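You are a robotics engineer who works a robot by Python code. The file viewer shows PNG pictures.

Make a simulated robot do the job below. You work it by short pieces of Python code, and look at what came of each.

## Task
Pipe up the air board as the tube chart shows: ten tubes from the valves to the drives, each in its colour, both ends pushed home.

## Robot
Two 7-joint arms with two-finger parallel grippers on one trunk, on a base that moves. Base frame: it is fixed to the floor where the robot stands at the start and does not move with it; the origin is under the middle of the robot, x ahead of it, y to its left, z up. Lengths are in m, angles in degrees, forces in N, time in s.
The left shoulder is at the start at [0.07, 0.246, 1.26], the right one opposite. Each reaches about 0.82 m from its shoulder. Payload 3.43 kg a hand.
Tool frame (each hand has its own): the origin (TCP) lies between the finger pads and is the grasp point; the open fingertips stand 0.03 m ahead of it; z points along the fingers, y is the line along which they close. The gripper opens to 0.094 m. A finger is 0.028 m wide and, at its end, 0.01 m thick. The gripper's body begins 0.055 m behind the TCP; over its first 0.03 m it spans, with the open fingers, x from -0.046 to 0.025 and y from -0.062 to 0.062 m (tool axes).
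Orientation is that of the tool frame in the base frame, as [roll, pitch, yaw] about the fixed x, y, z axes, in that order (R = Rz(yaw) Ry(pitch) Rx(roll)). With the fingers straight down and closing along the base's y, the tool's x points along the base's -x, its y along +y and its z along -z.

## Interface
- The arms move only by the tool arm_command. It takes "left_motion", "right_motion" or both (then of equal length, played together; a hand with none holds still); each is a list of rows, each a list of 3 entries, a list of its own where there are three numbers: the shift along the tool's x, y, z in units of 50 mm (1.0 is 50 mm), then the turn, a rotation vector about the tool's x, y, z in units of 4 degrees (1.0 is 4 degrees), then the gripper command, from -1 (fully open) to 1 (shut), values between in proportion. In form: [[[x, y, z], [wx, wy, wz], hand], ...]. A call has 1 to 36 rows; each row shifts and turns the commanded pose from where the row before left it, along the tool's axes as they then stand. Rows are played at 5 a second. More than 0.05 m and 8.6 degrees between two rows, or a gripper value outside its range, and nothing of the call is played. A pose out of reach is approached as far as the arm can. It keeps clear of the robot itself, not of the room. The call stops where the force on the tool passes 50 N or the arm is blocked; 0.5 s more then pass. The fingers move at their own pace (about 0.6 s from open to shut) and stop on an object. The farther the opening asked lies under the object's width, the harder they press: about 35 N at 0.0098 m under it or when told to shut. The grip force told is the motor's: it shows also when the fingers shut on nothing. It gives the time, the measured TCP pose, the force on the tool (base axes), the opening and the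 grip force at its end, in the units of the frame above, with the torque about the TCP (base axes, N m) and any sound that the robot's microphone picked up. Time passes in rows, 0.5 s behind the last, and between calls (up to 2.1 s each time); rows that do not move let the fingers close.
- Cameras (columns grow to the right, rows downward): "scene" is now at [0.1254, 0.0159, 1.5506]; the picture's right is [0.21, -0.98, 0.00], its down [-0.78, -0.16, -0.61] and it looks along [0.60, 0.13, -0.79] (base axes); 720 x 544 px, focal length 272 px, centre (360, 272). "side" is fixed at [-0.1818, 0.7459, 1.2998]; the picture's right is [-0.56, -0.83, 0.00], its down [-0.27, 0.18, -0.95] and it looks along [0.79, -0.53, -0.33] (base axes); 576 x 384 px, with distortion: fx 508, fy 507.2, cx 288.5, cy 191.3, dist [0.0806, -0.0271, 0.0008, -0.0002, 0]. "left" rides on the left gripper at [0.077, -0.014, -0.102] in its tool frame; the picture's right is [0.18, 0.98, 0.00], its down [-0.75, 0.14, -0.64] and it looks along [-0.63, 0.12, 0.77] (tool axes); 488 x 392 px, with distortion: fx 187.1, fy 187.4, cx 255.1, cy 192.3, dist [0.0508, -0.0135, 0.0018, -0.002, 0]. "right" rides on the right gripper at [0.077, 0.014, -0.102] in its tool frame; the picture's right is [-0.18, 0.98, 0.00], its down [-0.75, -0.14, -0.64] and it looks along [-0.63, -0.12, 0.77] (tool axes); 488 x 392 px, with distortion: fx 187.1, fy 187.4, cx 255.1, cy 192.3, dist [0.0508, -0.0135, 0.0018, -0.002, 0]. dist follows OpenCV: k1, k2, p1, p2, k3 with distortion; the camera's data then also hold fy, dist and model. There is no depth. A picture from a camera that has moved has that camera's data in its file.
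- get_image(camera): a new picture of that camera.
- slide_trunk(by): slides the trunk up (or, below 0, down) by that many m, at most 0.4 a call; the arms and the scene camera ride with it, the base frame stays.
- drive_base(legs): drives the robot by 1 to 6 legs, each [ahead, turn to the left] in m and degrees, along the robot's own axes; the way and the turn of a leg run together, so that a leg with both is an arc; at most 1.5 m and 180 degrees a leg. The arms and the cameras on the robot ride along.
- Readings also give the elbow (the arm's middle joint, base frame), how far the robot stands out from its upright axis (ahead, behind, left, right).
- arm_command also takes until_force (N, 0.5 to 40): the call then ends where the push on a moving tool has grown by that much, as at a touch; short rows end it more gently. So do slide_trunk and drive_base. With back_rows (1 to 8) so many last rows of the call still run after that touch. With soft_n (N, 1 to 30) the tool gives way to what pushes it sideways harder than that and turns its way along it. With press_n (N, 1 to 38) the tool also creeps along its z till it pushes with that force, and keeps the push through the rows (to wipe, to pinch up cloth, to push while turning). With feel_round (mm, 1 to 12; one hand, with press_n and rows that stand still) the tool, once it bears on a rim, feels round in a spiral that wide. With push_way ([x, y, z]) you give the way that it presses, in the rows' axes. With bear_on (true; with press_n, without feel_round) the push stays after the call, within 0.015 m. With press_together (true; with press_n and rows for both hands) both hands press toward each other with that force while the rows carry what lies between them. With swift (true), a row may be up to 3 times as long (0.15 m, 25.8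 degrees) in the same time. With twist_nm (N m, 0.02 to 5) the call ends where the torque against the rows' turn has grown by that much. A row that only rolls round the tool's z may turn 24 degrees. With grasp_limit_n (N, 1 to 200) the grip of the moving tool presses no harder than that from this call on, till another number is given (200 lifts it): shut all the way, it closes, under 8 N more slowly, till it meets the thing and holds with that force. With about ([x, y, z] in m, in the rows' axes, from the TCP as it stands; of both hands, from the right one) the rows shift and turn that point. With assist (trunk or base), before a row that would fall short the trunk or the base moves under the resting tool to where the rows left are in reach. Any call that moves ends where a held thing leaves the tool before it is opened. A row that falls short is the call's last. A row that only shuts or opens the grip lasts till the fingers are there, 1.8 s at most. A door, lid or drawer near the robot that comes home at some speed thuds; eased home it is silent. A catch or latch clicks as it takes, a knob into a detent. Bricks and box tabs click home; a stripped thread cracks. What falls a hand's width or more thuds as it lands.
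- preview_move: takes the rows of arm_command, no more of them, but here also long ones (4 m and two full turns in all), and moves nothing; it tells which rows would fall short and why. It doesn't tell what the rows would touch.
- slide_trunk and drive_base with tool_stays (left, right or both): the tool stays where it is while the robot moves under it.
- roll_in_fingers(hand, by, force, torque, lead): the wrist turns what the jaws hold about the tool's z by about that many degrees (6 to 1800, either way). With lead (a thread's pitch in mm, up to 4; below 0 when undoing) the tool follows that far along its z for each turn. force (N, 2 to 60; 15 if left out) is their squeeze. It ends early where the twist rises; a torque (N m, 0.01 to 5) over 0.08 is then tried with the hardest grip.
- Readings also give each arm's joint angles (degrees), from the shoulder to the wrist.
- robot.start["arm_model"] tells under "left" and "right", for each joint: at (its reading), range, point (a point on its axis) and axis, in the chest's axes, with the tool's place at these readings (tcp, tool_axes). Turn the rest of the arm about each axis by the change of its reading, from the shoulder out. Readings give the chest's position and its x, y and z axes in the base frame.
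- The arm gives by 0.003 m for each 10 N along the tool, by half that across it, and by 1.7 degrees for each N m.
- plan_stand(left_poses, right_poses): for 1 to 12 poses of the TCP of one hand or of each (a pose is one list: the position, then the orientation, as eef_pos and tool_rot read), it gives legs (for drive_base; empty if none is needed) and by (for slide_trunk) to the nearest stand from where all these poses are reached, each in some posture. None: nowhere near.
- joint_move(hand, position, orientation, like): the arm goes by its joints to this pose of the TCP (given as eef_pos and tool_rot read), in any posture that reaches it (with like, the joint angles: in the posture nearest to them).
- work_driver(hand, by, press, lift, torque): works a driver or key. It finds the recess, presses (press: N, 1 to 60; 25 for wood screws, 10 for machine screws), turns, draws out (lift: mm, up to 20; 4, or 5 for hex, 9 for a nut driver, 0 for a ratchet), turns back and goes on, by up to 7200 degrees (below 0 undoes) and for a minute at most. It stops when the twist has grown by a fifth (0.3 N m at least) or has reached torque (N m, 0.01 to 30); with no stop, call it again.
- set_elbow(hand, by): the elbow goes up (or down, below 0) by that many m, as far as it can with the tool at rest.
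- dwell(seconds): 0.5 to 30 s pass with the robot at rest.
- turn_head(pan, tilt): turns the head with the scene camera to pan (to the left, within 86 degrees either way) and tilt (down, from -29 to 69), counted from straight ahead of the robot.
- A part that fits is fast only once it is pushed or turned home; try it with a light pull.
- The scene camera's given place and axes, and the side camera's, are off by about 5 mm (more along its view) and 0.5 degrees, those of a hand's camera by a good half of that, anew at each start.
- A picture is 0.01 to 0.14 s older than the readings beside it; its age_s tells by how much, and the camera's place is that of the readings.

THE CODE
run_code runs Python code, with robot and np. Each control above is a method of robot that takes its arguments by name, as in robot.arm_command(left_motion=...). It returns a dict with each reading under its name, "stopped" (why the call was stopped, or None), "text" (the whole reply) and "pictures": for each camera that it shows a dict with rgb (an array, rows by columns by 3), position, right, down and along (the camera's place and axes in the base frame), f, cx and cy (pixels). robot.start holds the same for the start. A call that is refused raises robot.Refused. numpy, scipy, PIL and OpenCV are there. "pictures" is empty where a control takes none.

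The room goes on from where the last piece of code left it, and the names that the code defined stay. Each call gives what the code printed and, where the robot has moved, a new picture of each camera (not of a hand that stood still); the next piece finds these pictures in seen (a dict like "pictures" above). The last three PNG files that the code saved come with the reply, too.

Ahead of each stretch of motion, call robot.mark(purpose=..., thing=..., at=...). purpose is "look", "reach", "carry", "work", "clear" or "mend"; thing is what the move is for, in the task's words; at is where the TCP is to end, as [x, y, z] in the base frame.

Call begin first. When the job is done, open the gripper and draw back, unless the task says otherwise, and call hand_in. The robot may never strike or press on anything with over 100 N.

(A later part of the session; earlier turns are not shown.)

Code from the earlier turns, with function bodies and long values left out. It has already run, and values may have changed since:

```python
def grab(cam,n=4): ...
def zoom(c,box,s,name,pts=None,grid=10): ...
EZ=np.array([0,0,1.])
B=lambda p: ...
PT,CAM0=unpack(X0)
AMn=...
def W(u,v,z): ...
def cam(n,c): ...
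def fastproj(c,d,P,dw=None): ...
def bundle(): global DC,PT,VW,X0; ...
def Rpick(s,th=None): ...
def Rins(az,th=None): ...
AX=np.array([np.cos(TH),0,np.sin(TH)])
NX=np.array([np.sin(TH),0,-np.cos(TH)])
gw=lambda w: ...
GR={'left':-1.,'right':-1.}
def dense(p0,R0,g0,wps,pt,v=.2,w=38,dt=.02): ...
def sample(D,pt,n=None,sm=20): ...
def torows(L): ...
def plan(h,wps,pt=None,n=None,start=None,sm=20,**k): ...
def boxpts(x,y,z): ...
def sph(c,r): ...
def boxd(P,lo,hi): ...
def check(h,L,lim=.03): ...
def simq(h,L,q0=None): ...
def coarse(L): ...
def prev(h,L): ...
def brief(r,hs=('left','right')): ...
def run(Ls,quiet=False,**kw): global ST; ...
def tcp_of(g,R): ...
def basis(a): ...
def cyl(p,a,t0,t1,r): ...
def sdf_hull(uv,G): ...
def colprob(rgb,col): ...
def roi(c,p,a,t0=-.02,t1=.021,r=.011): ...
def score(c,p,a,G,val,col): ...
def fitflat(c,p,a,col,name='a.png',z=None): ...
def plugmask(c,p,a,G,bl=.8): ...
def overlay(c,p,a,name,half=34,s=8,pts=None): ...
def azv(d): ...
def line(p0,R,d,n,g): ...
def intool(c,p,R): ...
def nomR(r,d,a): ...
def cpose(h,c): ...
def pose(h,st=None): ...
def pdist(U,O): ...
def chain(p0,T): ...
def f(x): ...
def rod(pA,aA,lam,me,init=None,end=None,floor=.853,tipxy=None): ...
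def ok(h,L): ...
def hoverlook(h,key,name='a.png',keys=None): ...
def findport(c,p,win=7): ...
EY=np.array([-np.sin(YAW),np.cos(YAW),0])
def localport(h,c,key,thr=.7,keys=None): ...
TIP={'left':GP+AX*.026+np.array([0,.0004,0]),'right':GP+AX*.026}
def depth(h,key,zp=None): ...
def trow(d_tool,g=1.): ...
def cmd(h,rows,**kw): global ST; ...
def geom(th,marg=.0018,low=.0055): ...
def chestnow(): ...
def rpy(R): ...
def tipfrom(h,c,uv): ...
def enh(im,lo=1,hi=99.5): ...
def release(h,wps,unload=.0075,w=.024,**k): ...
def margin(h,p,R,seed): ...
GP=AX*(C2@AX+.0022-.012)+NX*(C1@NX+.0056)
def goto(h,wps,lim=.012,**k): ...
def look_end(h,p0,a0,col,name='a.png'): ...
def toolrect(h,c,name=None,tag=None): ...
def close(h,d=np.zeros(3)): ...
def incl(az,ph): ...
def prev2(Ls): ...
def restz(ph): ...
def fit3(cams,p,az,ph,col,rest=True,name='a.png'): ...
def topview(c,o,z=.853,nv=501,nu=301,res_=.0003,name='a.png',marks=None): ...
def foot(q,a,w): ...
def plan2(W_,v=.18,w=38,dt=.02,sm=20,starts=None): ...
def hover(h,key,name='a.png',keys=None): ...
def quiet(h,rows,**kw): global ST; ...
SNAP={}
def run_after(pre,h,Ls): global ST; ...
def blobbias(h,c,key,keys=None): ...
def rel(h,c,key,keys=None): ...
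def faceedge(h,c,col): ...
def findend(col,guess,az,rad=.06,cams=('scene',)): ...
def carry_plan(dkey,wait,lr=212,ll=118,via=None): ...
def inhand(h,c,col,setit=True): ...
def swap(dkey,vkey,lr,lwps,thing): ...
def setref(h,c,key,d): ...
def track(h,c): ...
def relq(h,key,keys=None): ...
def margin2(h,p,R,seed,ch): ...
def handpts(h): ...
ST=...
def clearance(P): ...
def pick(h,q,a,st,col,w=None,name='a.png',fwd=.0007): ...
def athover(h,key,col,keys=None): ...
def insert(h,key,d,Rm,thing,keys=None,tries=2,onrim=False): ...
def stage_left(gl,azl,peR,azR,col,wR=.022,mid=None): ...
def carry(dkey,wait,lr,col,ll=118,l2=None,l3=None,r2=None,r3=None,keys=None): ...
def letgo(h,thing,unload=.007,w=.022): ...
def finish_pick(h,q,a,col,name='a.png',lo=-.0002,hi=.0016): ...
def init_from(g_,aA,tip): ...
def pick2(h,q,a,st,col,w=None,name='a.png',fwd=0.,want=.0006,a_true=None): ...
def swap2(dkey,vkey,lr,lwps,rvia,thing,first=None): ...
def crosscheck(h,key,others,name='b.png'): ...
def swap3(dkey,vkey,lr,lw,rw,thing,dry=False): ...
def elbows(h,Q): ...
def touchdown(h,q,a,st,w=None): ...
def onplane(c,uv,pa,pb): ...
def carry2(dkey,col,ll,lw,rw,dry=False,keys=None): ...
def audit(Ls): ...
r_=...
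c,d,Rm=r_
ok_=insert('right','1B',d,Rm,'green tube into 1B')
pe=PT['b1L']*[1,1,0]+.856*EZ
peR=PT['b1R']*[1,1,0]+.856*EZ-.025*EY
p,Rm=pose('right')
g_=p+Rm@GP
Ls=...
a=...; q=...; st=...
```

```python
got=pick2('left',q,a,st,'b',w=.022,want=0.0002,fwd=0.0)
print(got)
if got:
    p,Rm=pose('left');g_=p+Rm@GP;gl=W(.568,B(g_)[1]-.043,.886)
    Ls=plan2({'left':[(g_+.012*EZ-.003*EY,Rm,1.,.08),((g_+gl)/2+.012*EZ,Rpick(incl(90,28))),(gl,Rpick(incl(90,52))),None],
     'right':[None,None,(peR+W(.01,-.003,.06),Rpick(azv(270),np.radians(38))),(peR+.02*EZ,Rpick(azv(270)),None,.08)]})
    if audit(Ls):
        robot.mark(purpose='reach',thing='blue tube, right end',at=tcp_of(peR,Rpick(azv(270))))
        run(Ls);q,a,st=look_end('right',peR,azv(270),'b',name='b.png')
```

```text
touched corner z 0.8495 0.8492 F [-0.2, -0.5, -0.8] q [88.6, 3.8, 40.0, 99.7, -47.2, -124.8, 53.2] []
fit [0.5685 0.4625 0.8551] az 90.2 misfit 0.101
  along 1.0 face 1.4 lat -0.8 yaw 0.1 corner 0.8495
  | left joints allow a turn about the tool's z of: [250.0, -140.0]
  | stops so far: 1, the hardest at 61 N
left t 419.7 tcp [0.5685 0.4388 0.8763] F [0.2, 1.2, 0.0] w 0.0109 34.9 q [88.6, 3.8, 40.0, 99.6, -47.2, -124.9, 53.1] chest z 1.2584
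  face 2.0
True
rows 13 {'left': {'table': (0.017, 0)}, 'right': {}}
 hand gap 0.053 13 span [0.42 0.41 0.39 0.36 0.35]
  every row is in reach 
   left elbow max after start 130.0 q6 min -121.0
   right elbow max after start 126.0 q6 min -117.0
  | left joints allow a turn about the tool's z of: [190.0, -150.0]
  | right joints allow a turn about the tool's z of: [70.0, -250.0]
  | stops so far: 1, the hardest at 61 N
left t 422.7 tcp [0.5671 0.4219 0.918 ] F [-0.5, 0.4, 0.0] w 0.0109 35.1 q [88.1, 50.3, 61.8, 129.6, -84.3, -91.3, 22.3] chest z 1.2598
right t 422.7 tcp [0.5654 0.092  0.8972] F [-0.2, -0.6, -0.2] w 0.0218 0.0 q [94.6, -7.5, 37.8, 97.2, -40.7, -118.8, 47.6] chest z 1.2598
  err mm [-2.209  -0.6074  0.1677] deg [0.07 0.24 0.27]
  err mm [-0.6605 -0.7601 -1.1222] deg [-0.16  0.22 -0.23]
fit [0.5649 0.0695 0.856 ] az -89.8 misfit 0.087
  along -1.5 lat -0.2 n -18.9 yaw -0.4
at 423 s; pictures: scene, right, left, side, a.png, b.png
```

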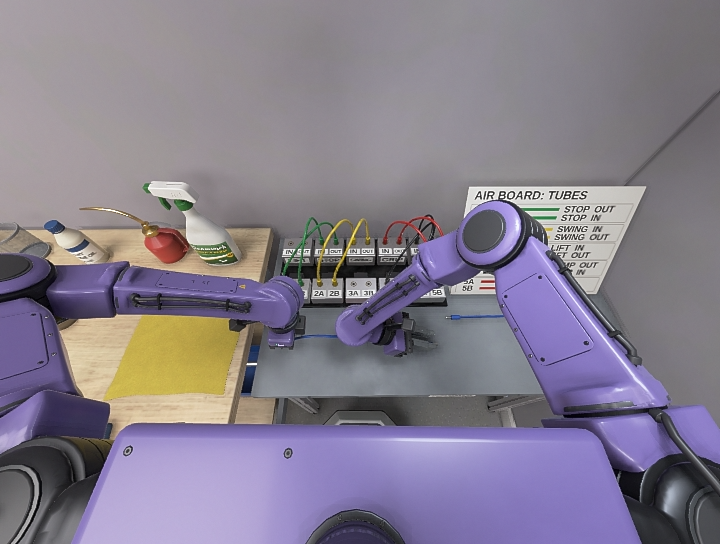

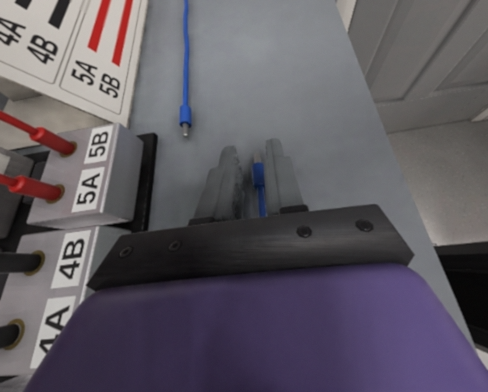

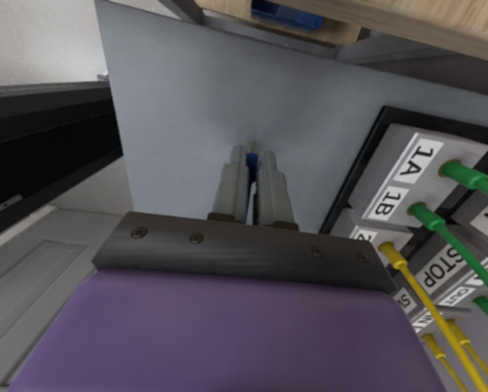

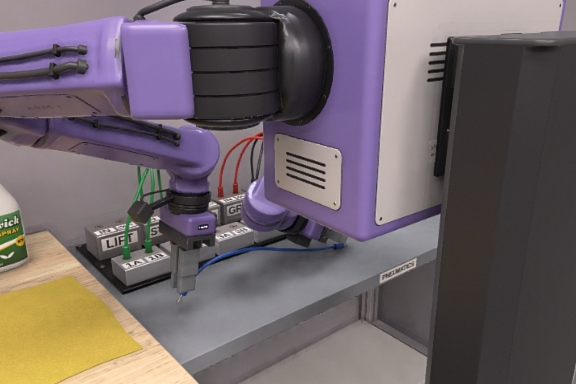

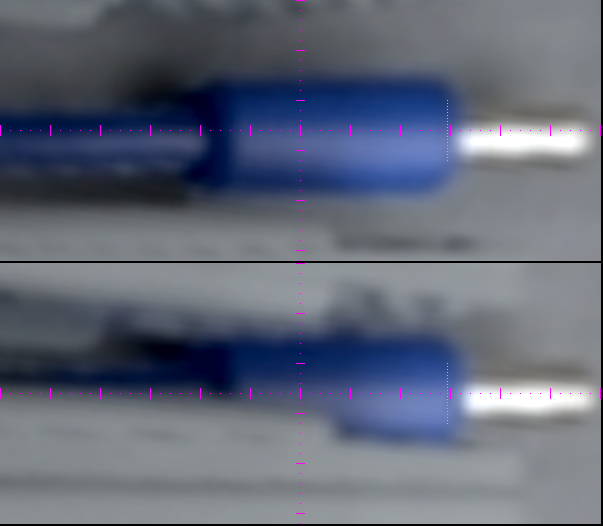

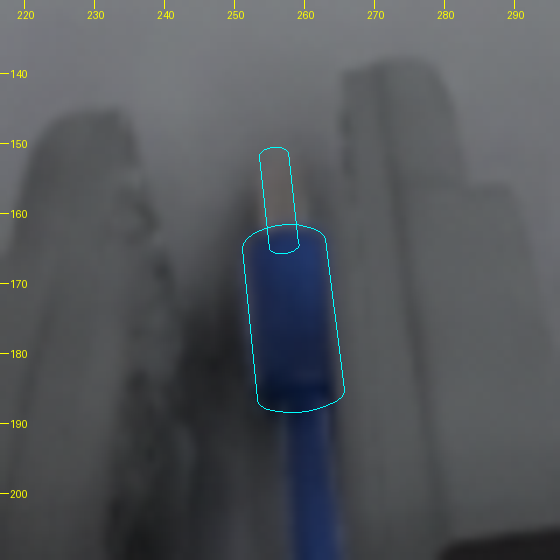

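```python
got=pick2('right',q,a,st,'b',w=.022,want=0.0006,fwd=-0.0015);print(got)
lw=[(W(.61,.41,.965),Rins(98,np.radians(80))),(W(.68,.43,1.09),Rins(118)),(W(.79,.44,1.105),Rins(136)),(W(.85,.435,1.06),Rins(138)),(W(.854,.425,.995),Rins(136))]
rw=[(W(.59,.115,.95),Rins(258,np.radians(88))),(W(.635,.18,1.01),Rins(238,np.radians(66))),(W(.66,.235,1.055),Rins(222)),(W(.665,.25,1.055),Rins(214)),(W(.67,.25,1.04),Rins(211))]
carry2('LIFT OUT','blue',135,lw,rw,dry=True)
```

```text
touched corner z 0.8501 0.85 F [0.7, 0.5, 0.1] q [91.5, -9.0, 36.4, 93.9, -43.0, -117.6, 47.0] []
fit [0.5657 0.0687 0.8557] az -90.6 misfit 0.124
  along 2.0 face 2.5 lat 1.9 yaw 0.9 corner 0.8501
  | right joints allow a turn about the tool's z of: [70.0, -250.0]
  | stops so far: 1, the hardest at 61 N
right t 426.3 tcp [0.5673 0.0929 0.8764] F [0.5, 1.0, 0.1] w 0.0108 34.9 q [91.6, -8.9, 36.4, 94.1, -43.1, -117.5, 47.0] chest z 1.2596
  face 4.7
True
rows 27 {'left': {}, 'right': {'table': (0.016, 0)}}
 hand gap 0.043 3 span [0.35 0.33 0.32 0.31 0.29 0.27 0.25 0.26 0.26 0.26]
  every row is in reach 
   left elbow max after start 132.0 q6 min -90.0
   right elbow max after start 132.0 q6 min -120.0
at 426 s; pictures: scene, right, side, a.png
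```

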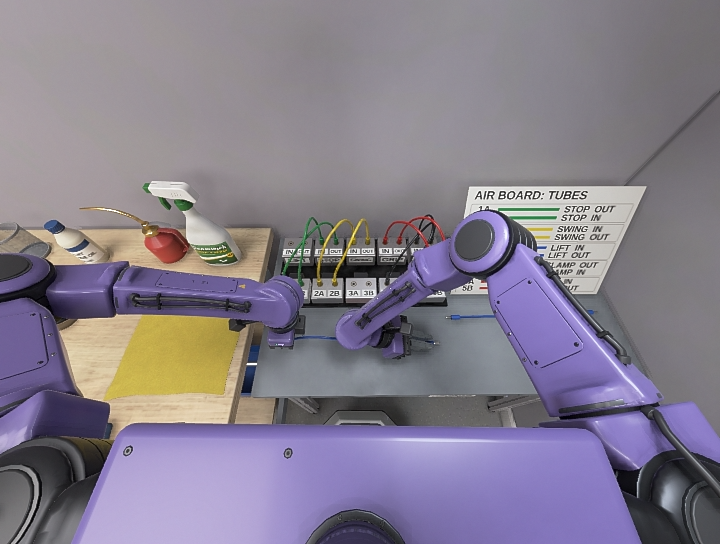

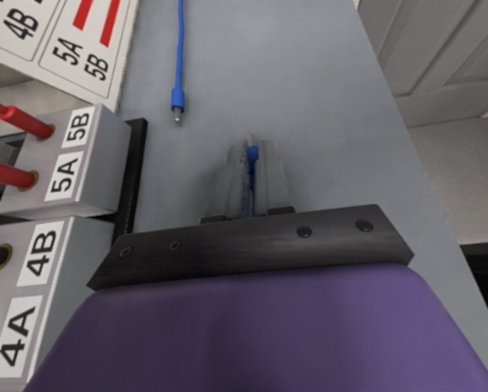

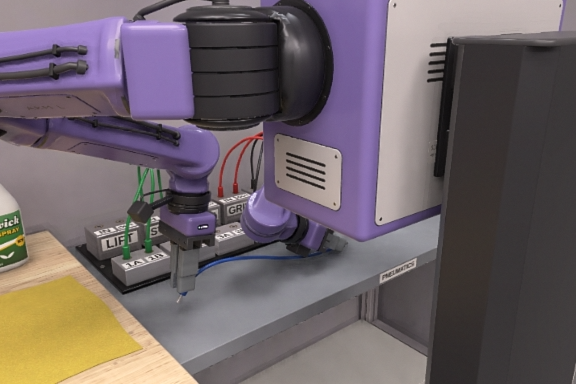

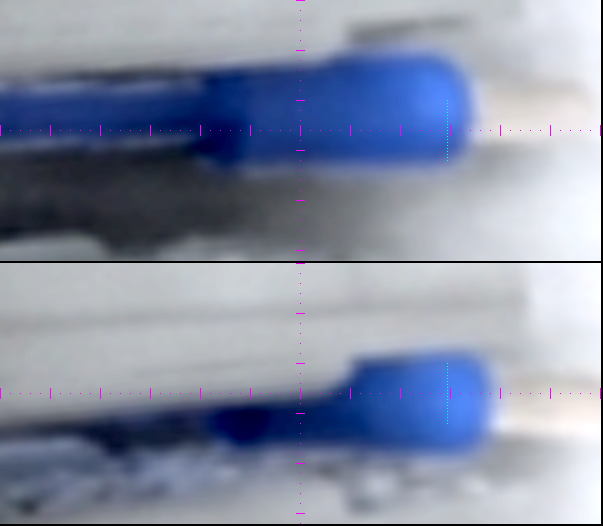

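```python
r_=carry2('LIFT OUT','blue',135,lw,rw)
if r_ is not None: crosscheck('left','LIFT OUT',(('right',16,16),('scene',12,21),('side',14,18)))
```

```text
rows 27 {'left': {}, 'right': {'table': (0.016, 0)}}
 hand gap 0.043 3 span [0.35 0.33 0.32 0.31 0.29 0.27 0.25 0.26 0.26 0.26]
  every row is in reach 
   left elbow max after start 132.0 q6 min -90.0
   right elbow max after start 132.0 q6 min -120.0
  | left joints allow a turn about the tool's z of: [180.0, -260.0]
  | right joints allow a turn about the tool's z of: [80.0, -260.0]
  | stops so far: 1, the hardest at 61 N
left t 432.3 tcp [0.8427 0.424  0.9675] F [-1.3, 0.2, -0.4] w 0.0109 34.5 q [88.1, 47.6, 73.9, 89.2, -77.0, -49.2, 10.3] chest z 1.2486
right t 432.3 tcp [0.6477 0.2402 1.065 ] F [0.6, 0.4, -0.3] w 0.0108 35.4 q [107.3, 32.4, 71.6, 127.3, -92.9, -72.1, 90.7] chest z 1.2486
  err mm [ 2.0321 -0.468  -1.4994] deg [-0.02 -0.31  0.06]
  err mm [-2.4183  1.506   2.0491] deg [-0.08  0.    0.31]
  in hand: face 1.6 lat -0.3
  blob bias mm [ 0.0823 -0.0655  0.1391]
  ports used ['LIFT IN'] shift [ 0.702  -0.542   0.2728] res 0.1
  port minus tip (u,v,z) mm [-1.86 -0.06 -7.97]  lateral -1.38  toward camera 1.28
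at 433 s; pictures: scene, right, left, side, a.png, b.png
```

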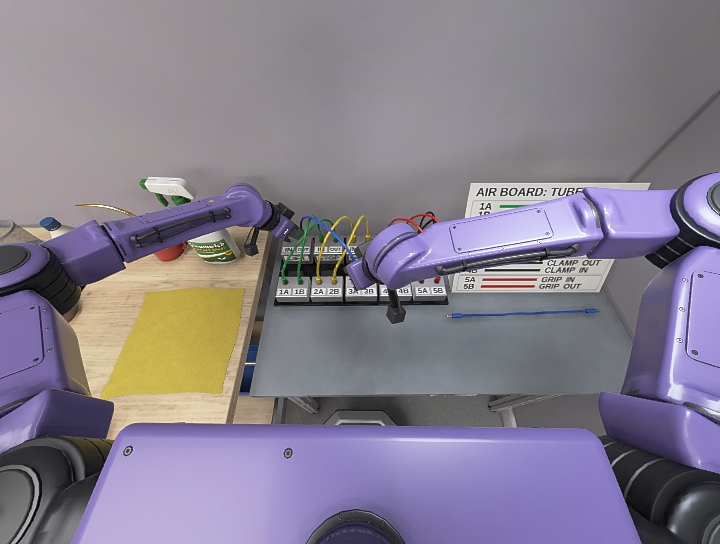

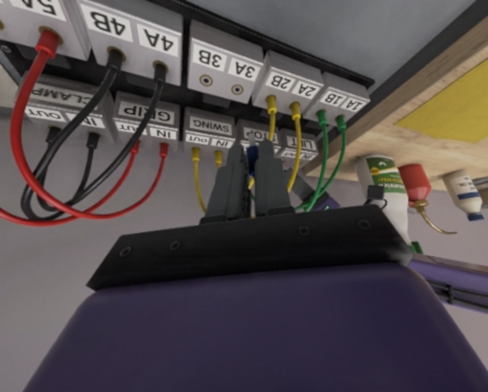

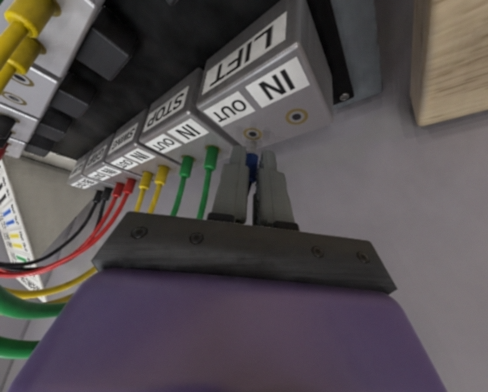

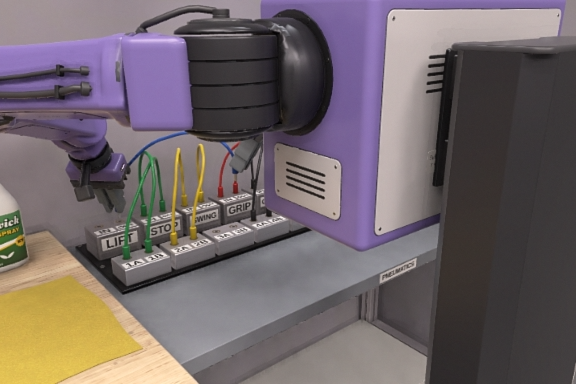

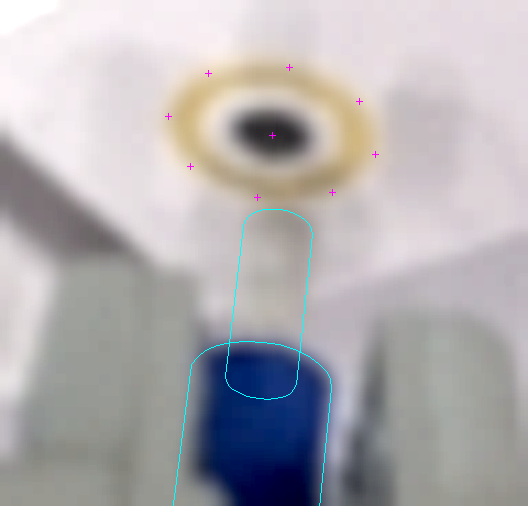

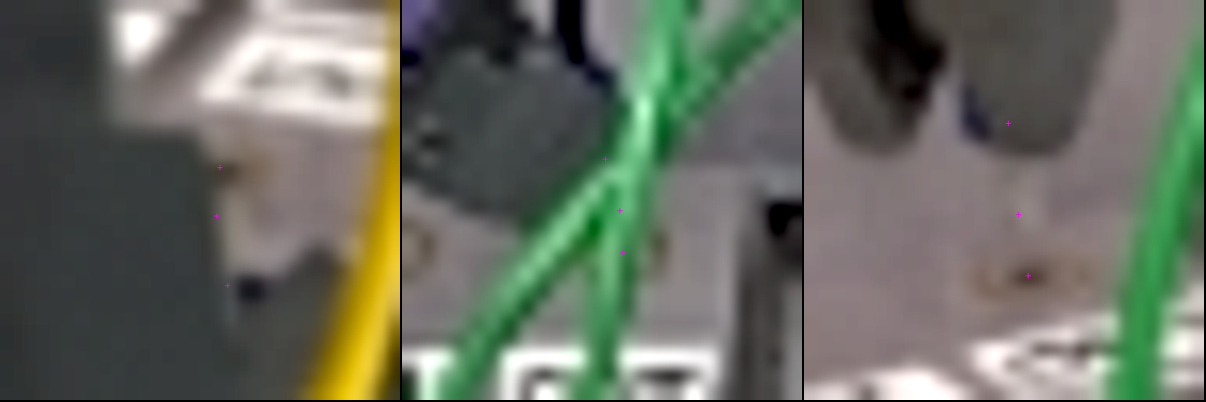

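```python
c,d,Rm=r_
s=(NX-AX*.6)*.0007;TIP['left']=TIP['left']+s;d=d-Rm@s
ok_=insert('left','LIFT OUT',d,Rm,'blue tube into LIFT OUT');print(ok_)
_=hover('left','LIFT OUT')
```

```text
left done F [0.1, 0.2, -1.0] []
ports used ['LIFT IN']   lateral 1.22  toward camera -0.2 z -4.81
  tracked: lateral 1.13 toward camera -0.01 z -4.64 n 6979 misfit 0.13
   left done F [-0.5, -1.1, 2.8] []
ports used ['LIFT IN']   lateral 0.27  toward camera -0.82 z 6.81
  tracked: lateral 0.22 toward camera -0.6 z 6.93 n 5851 misfit 0.14
   left done F [-0.3, 2.0, 19.5] ['heard: snap']
ports used ['LIFT IN']   lateral -0.04  toward camera 0.08 z 14.15
  tracked: lateral 0.15 toward camera -0.24 z 13.82 n 4870 misfit 0.18
True
  ports used ['LIFT IN'] shift [ 0.1107 -1.1108  0.2368] res 0.1
  port minus tip (u,v,z) mm [-0.14 -0.03 14.15]  lateral -0.03  toward camera 0.08
at 438 s; pictures: scene, left, side, a.png
```

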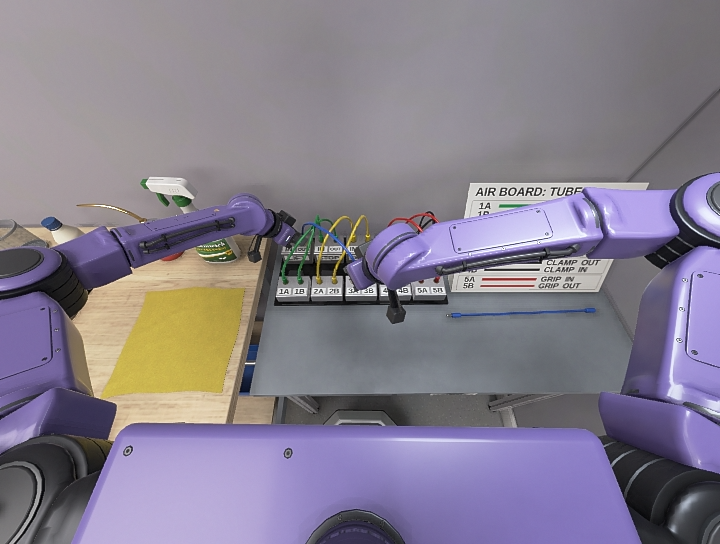

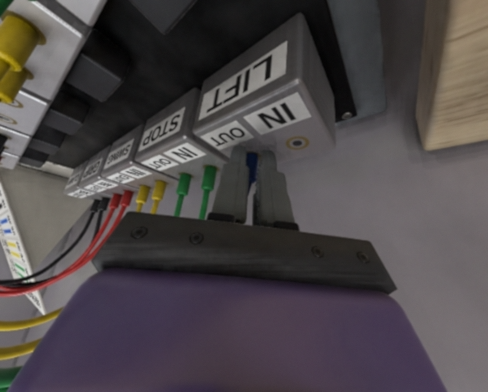

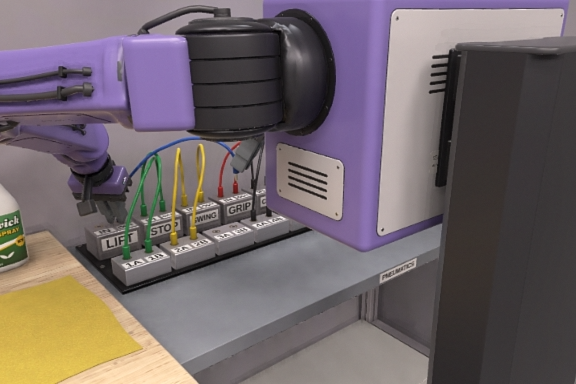

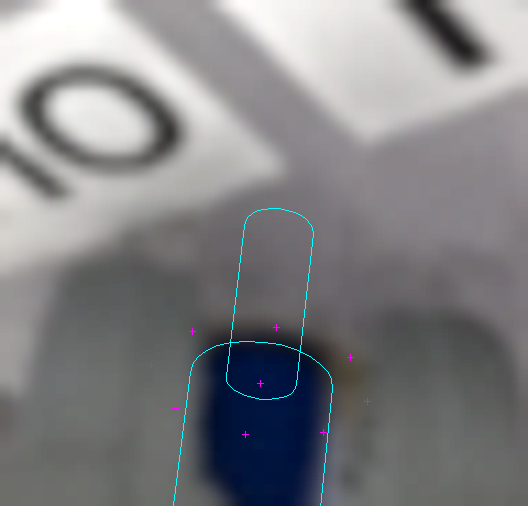

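```python
enh(zoom(grab('scene',6),(270,195,390,305),8,None,grid=0)).save('a.png')
enh(zoom(grab('side',6),(100,120,270,270),6,None,grid=0)).save('b.png')
enh(zoom(grab('right',6),(170,90,370,240),5,None,grid=0)).save('c.png')
```

```text
at 438 s; pictures: a.png, b.png, c.png
```

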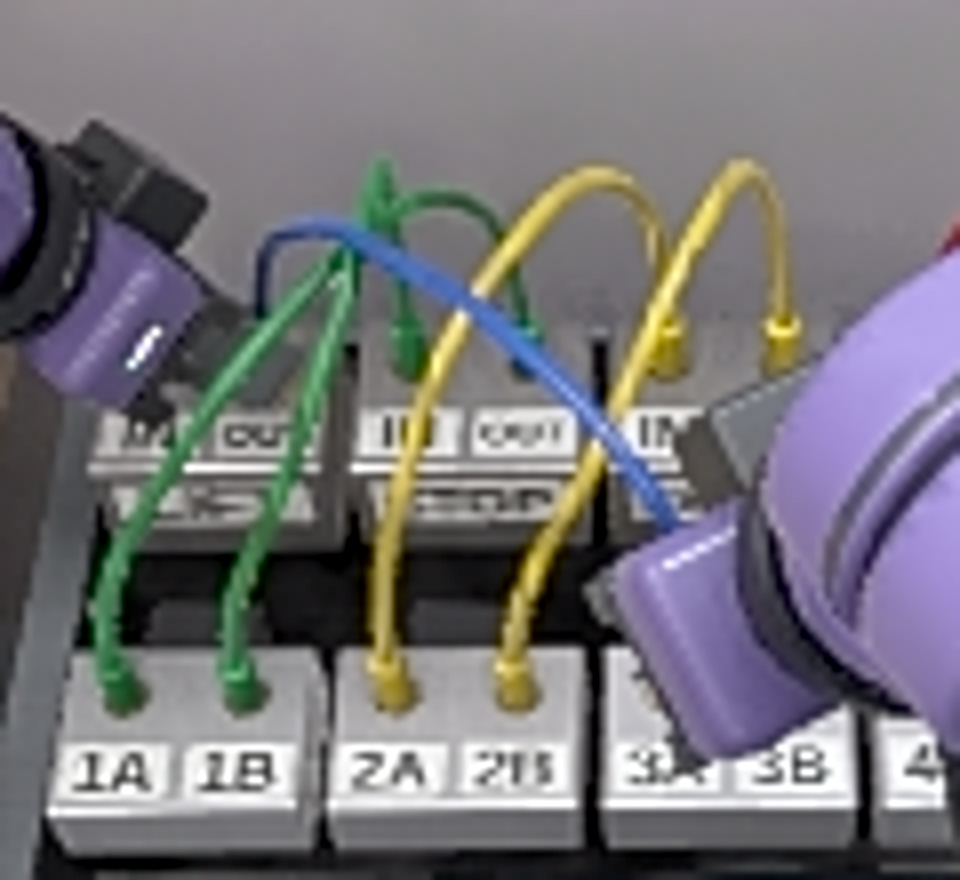

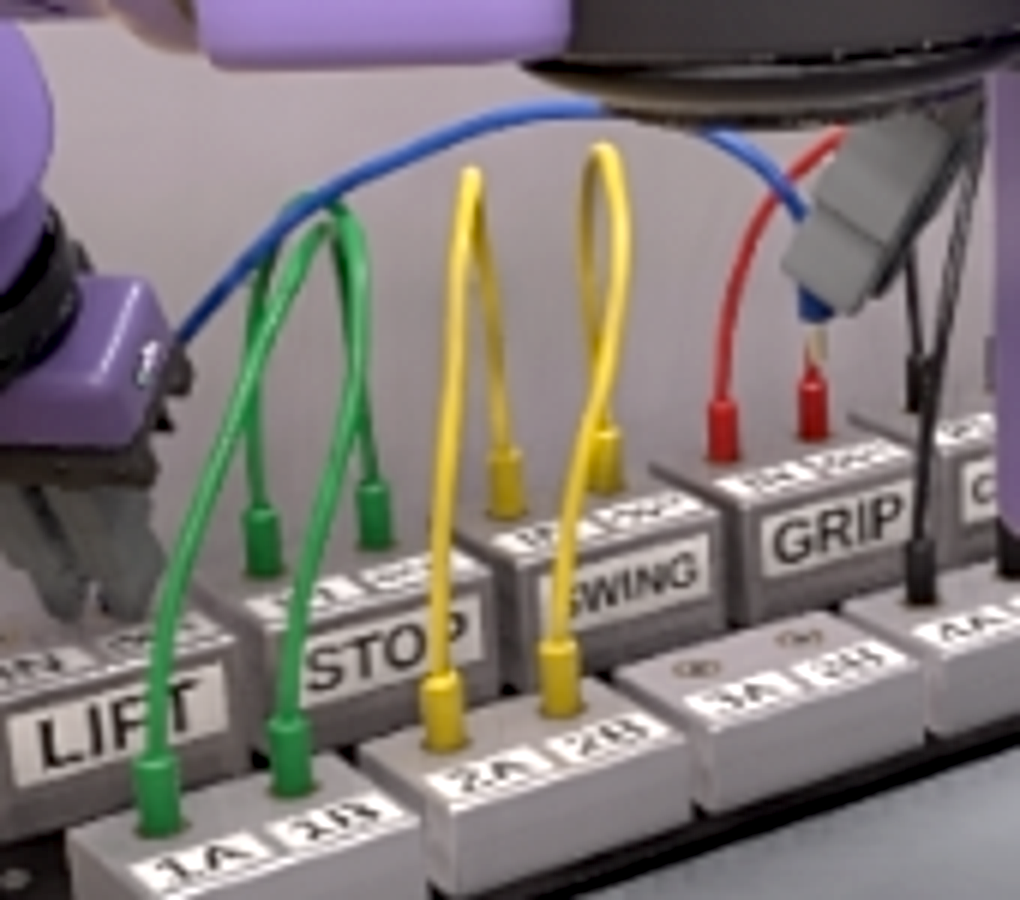

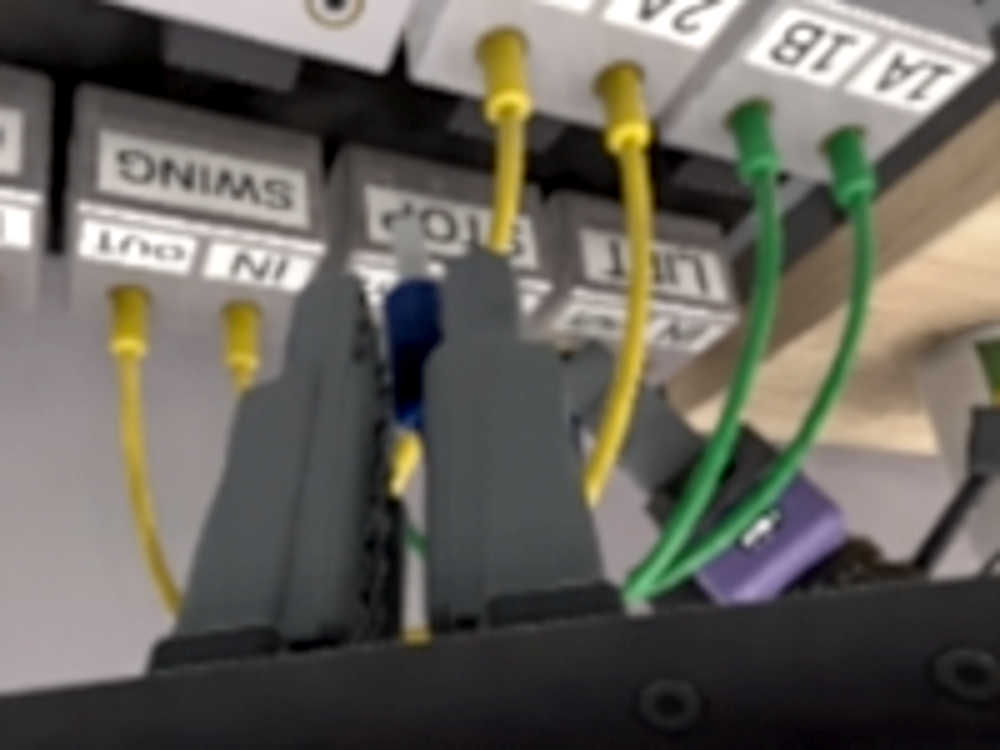

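```python
if swap3('LIFT OUT','3B',205,[(W(.835,.455,1.01),Rins(141)),(W(.755,.50,1.05),Rins(140)),(W(.66,.525,1.025),Rins(118)),(W(.64,.52,1.0),Rins(102,np.radians(75)))],[None,(W(.695,.222,1.005),Rins(207))],'blue tube'):
    if 'out of reach' not in ST['text']:
        r_=athover('right','3B','b');crosscheck('right','3B',(('left',16,16),('scene',12,21),('side',14,18)))
```

```text
rows 16 {'left': {'bottle': (0.029, 4)}, 'right': {}}
 hand gap 0.191 0 span [0.28 0.27 0.27 0.3  0.32 0.32]
  every row is in reach 
   left elbow max after start 126.0 q6 min -84.0
   right elbow max after start 128.0 q6 min -72.0
  | left joints allow a turn about the tool's z of: [160.0, -180.0]
  | right joints allow a turn about the tool's z of: [90.0, -310.0]
  | stops so far: 1, the hardest at 61 N
left t 442.3 tcp [0.6389 0.536  1.0303] F [-0.4, -0.3, -0.4] w 0.0219 0.1 q [106.6, 84.7, 66.9, 125.3, -57.7, -86.7, -13.0] chest z 1.2477
right t 442.3 tcp [0.7098 0.212  0.9463] F [0.6, 0.1, 0.1] w 0.0108 34.9 q [93.0, 30.8, 64.0, 113.2, -112.1, -63.0, 90.3] chest z 1.2477
  in hand: face 4.4 lat -0.3
  blob bias mm [ 0.1949 -0.063   0.2048]
  ports used ['3A'] shift [ 1.2028 -0.0139  0.4016] res 0.2
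  port minus tip (u,v,z) mm [-1.2   1.08 -4.16]  lateral 1.5  toward camera 0.64
at 442 s; pictures: scene, right, left, side, a.png, b.png
```

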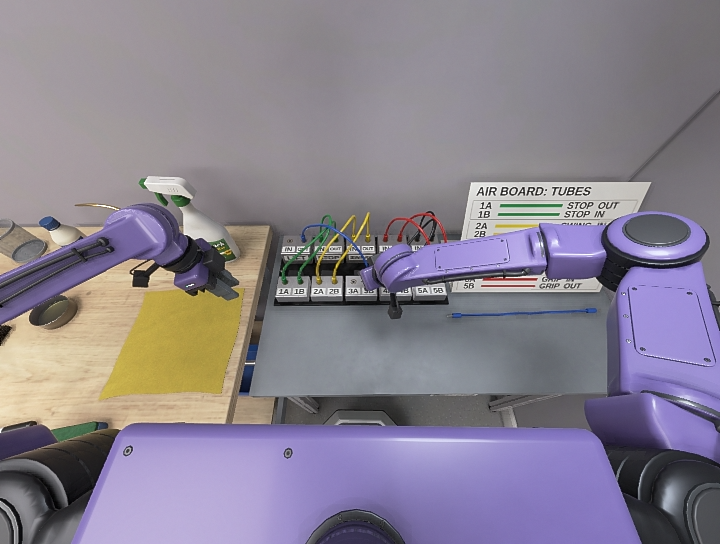

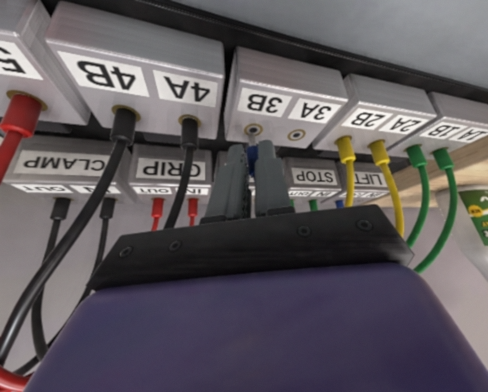

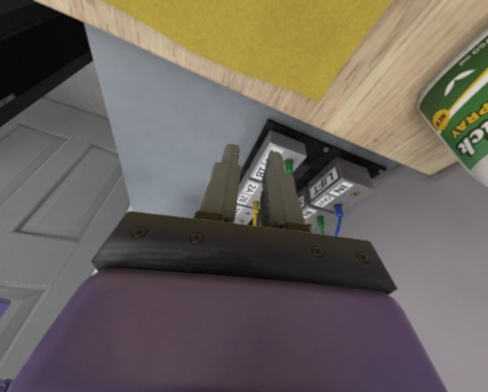

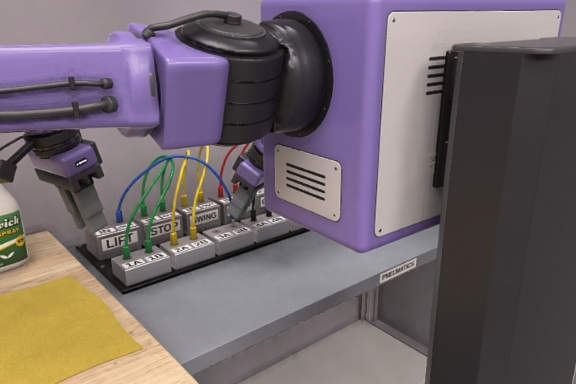

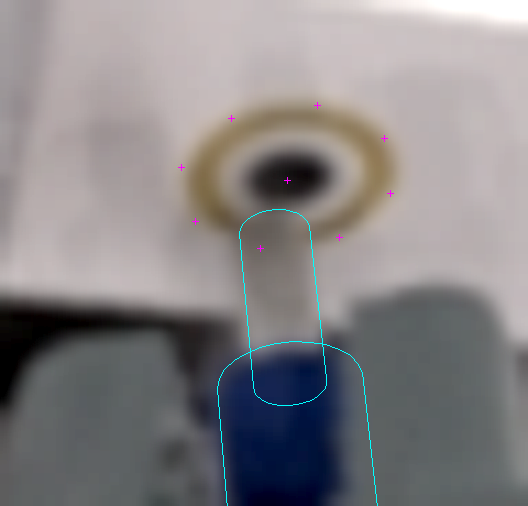

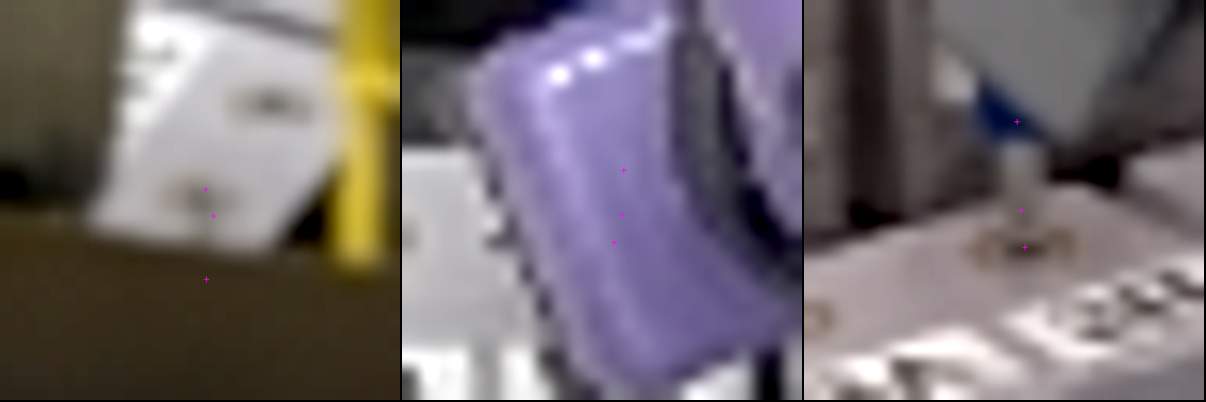

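```python
c,d,Rm=r_
ok_=insert('right','3B',d,Rm,'blue tube into 3B');print(ok_)
_=hover('right','3B')
```

```text
right stop F [-2.3, -0.4, 2.6] []
ports used ['3A']   lateral -0.73  toward camera 1.07 z 1.71
  tracked: lateral -0.55 toward camera 0.13 z 0.93 n 7278 misfit 0.1
  tip model moved 1.2
   right done F [-0.2, 0.5, 6.0] []
ports used ['3A']   lateral -0.1  toward camera 1.39 z 7.37
  tracked: lateral 0.13 toward camera 0.96 z 6.88 n 6839 misfit 0.16
   right done F [-1.7, 0.3, 16.4] []
ports used ['3A']   lateral -0.42  toward camera 1.71 z 12.66
  tracked: lateral -0.35 toward camera 0.82 z 12.18 n 6413 misfit 0.16
False
  ports used ['3A'] shift [-0.4353 -0.6906 -0.3684] res 0.1
  port minus tip (u,v,z) mm [-1.39 -1.07 12.66]  lateral -0.42  toward camera 1.71
at 448 s; pictures: scene, right, side, a.png
```

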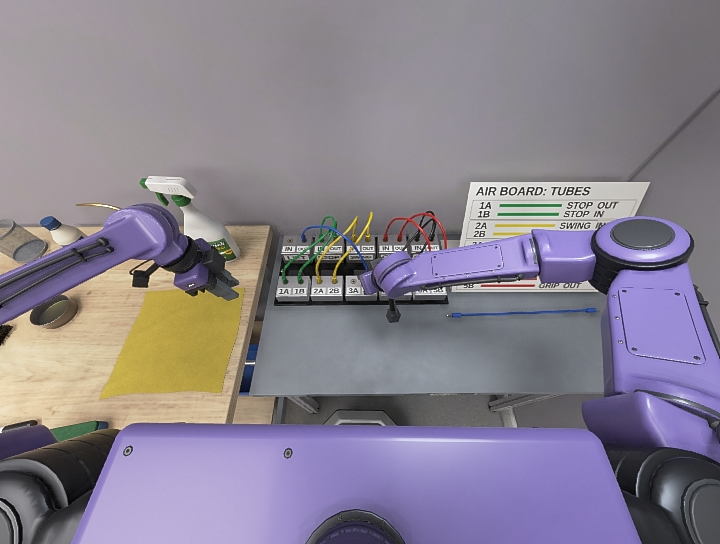

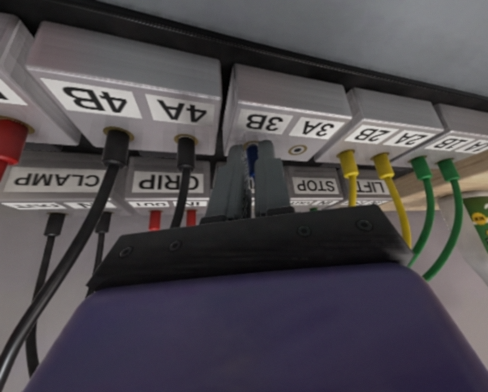

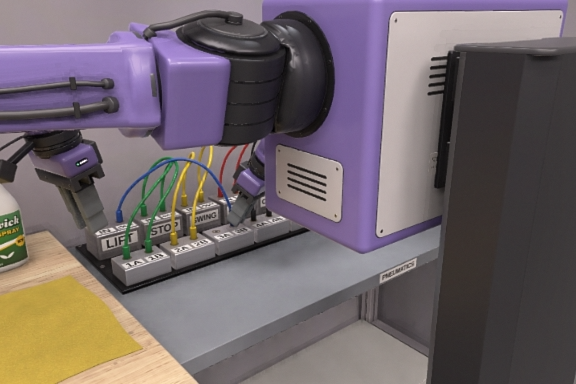

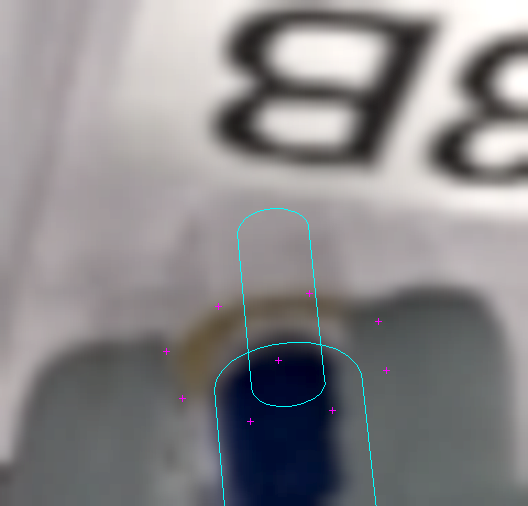

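```python
quiet('right',[trow(np.zeros(3))]*5,press_n=21,push_way=AX.tolist());SNAP['3B']='snap' in ST['text'];print(SNAP['3B']);relq('right','3B');_=hover('right','3B')
```

```text
right done F [-3.1, -2.3, 21.0] ['heard: snap']
True
ports used ['3A']   lateral -0.4  toward camera 1.14 z 14.15
  tracked: lateral -0.23 toward camera 0.78 z 13.88 n 6358 misfit 0.16
  ports used ['3A'] shift [0.4948 0.9179 0.4693] res 0.2
  port minus tip (u,v,z) mm [-0.87 -0.83 14.15]  lateral -0.4  toward camera 1.14
at 450 s; pictures: scene, side, a.png
```

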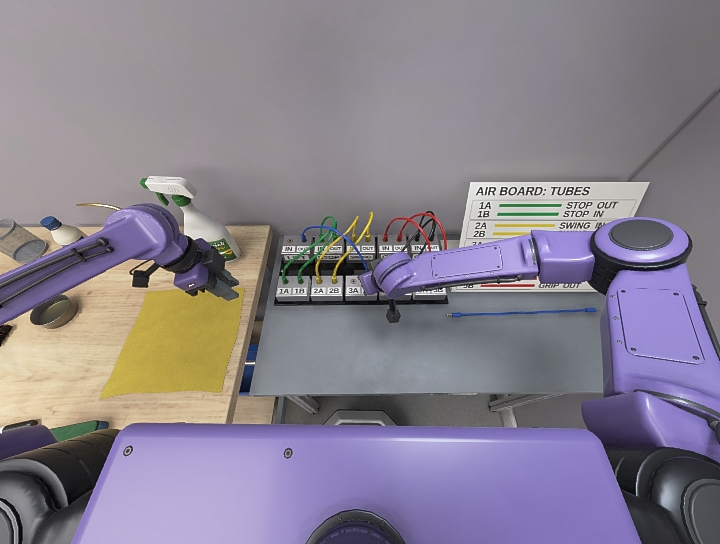

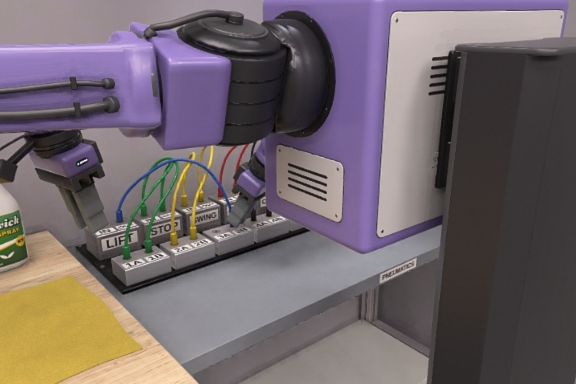

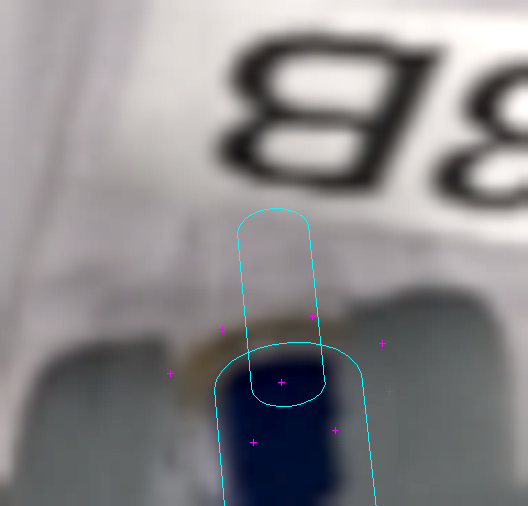

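```python
qR,aR=findend('b',PT['b2R'],271);pe=qR*[1,1,0]+.856*EZ;print(B(pe),B(PT['b2R']))
p,Rm=pose('right');GR['right']=gw(.022);g_=p+Rm@GP
Ls=plan2({'right':[(g_-Rm[:,2]*.035,Rm,None,.1),(W(.64,.16,.965),Rins(218)),(W(.62,-.06,.98),Rins(248,np.radians(85))),(pe+W(-.008,.07,.085),Rpick(azv(269),np.radians(30))),(pe+.02*EZ,Rpick(azv(271)),None,.1)]},v=.25)
GR['right']=1.
R=Rpick(azv(271));print(check('right',[(pe-R@GP,R,0)],.05))
if audit(Ls):
    pre,_=letgo('right','blue tube in 3B',unload=.0065)
    run_after(pre,'right',Ls)
    if not ST['stopped']:
        robot.mark(purpose='reach',thing='second blue tube, right end',at=tcp_of(pe,Rpick(azv(271))))
        q,a,st=look_end('right',pe,azv(271),'b')
```

```text
fit [ 0.6488 -0.3822  0.857 ] az -88.9 misfit 0.015
[ 0.6488 -0.3822  0.856 ] [ 0.6489 -0.3833  0.8565]
{'table': (0.018, 0), 'chart': (0.025, 0)}
rows 22 {'right': {}}
  every row is in reach 
   right elbow max after start 137.0 q6 min -103.0
  | right joints allow a turn about the tool's z of: [180.0, -160.0]
  | stops so far: 1, the hardest at 61 N
right t 455.5 tcp [ 0.6485 -0.3618  0.8994] F [-0.6, -0.1, -0.6] w 0.0217 0.0 q [96.8, 65.2, 36.0, 91.3, -112.0, -97.8, -10.5] chest z 1.2465
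fit [ 0.6499 -0.3855  0.856 ] az -88.5 misfit 0.034
  along -0.6 lat -2.4 n -22.7 yaw -0.4
at 455 s; pictures: scene, right, side, a.png
```

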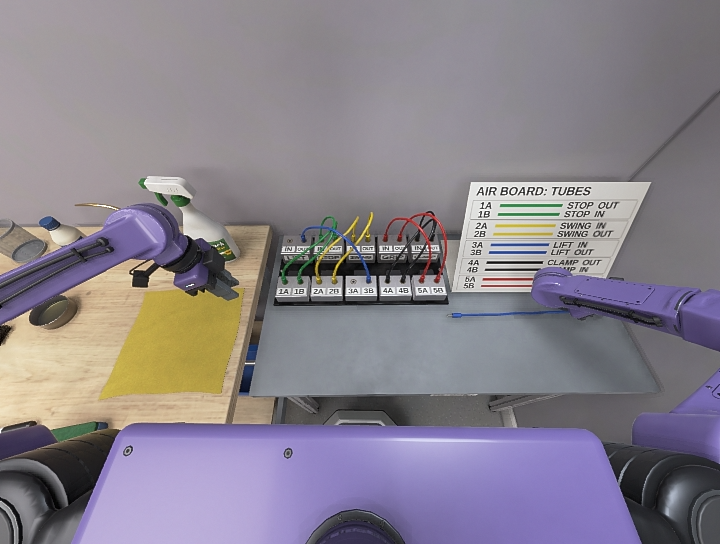

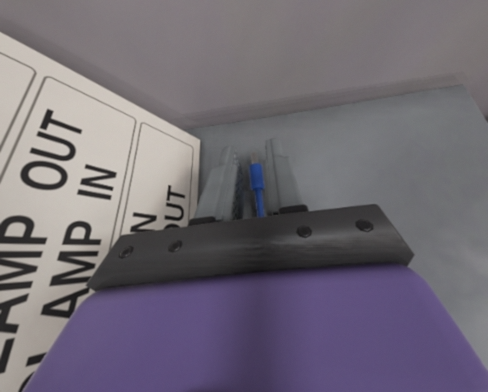

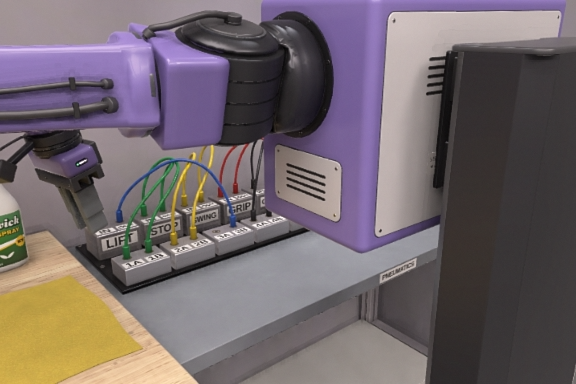

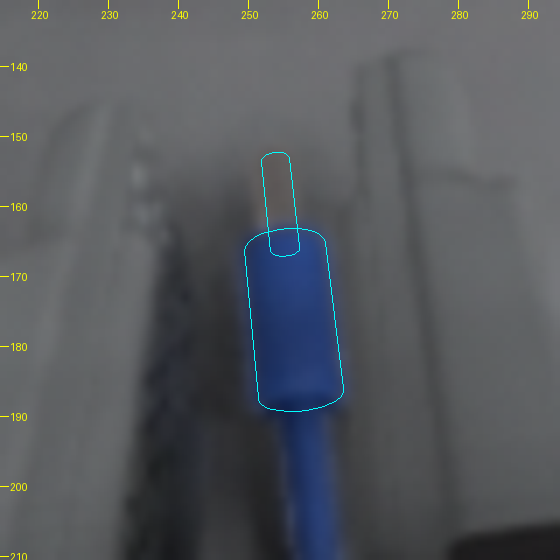

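```python
got=pick2('right',q,a,st,'b',w=.022,want=0.0006,fwd=-0.0003);print(got)
if got:
    p,Rm=pose('right');g_=p+Rm@GP
    Ls=plan2({'right':[(g_+.012*EZ+.003*EY,Rm,1.,.08),(W(.651,-.32,.878),Rpick(incl(277,22))),(W(.648,-.13,.88),Rpick(incl(279,30)))]},v=.16)
    if audit(Ls):
        robot.mark(purpose='carry',thing='blue tube toward the left hand',at=tcp_of(W(.61,.06,.885),Rpick(incl(270,52))))
        run(Ls)
        qL,aL=findend('b',W(.62,.23,0),90)
        cs=cam('scene',grab('scene',4));topview(cs,W(.62,.2,0),nv=1101,nu=301,res_=.0006,name='b.png')
```

```text
touched corner z 0.8505 0.8504 F [1.5, 0.1, -0.6] q [93.7, 62.4, 35.2, 88.8, -113.2, -93.8, -8.5] []
fit [ 0.6492 -0.3841  0.8561] az -88.4 misfit 0.063
  along 0.7 face 1.4 lat -0.7 yaw -0.1 corner 0.8505
  | right joints allow a turn about the tool's z of: [180.0, -170.0]
  | stops so far: 1, the hardest at 61 N
right t 458.9 tcp [ 0.6477 -0.3593  0.8774] F [-0.3, 0.4, 0.5] w 0.011 34.4 q [93.7, 62.4, 35.3, 88.7, -113.2, -93.8, -8.4] chest z 1.2465
  face 2.4
True
rows 12 {'right': {'table': (0.018, 0), 'chart': (0.026, 0)}}
  every row is in reach 
   right elbow max after start 116.0 q6 min -93.0
  | right joints allow a turn about the tool's z of: [170.0, -160.0]
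  | stops so far: 1, the hardest at 61 N
right t 461.7 tcp [ 0.6477 -0.118   0.9081] F [0.0, 0.3, -0.3] w 0.011 35.5 q [104.5, 58.3, 42.8, 116.1, -90.5, -95.2, -5.7] chest z 1.2451
  err mm [ 1.1812  0.7264 -2.2383] deg [-0.29  0.14 -0.25]
fit [0.628  0.2302 0.857 ] az 89.1 misfit 0.049
at 462 s; pictures: scene, right, side, a.png, b.png
```

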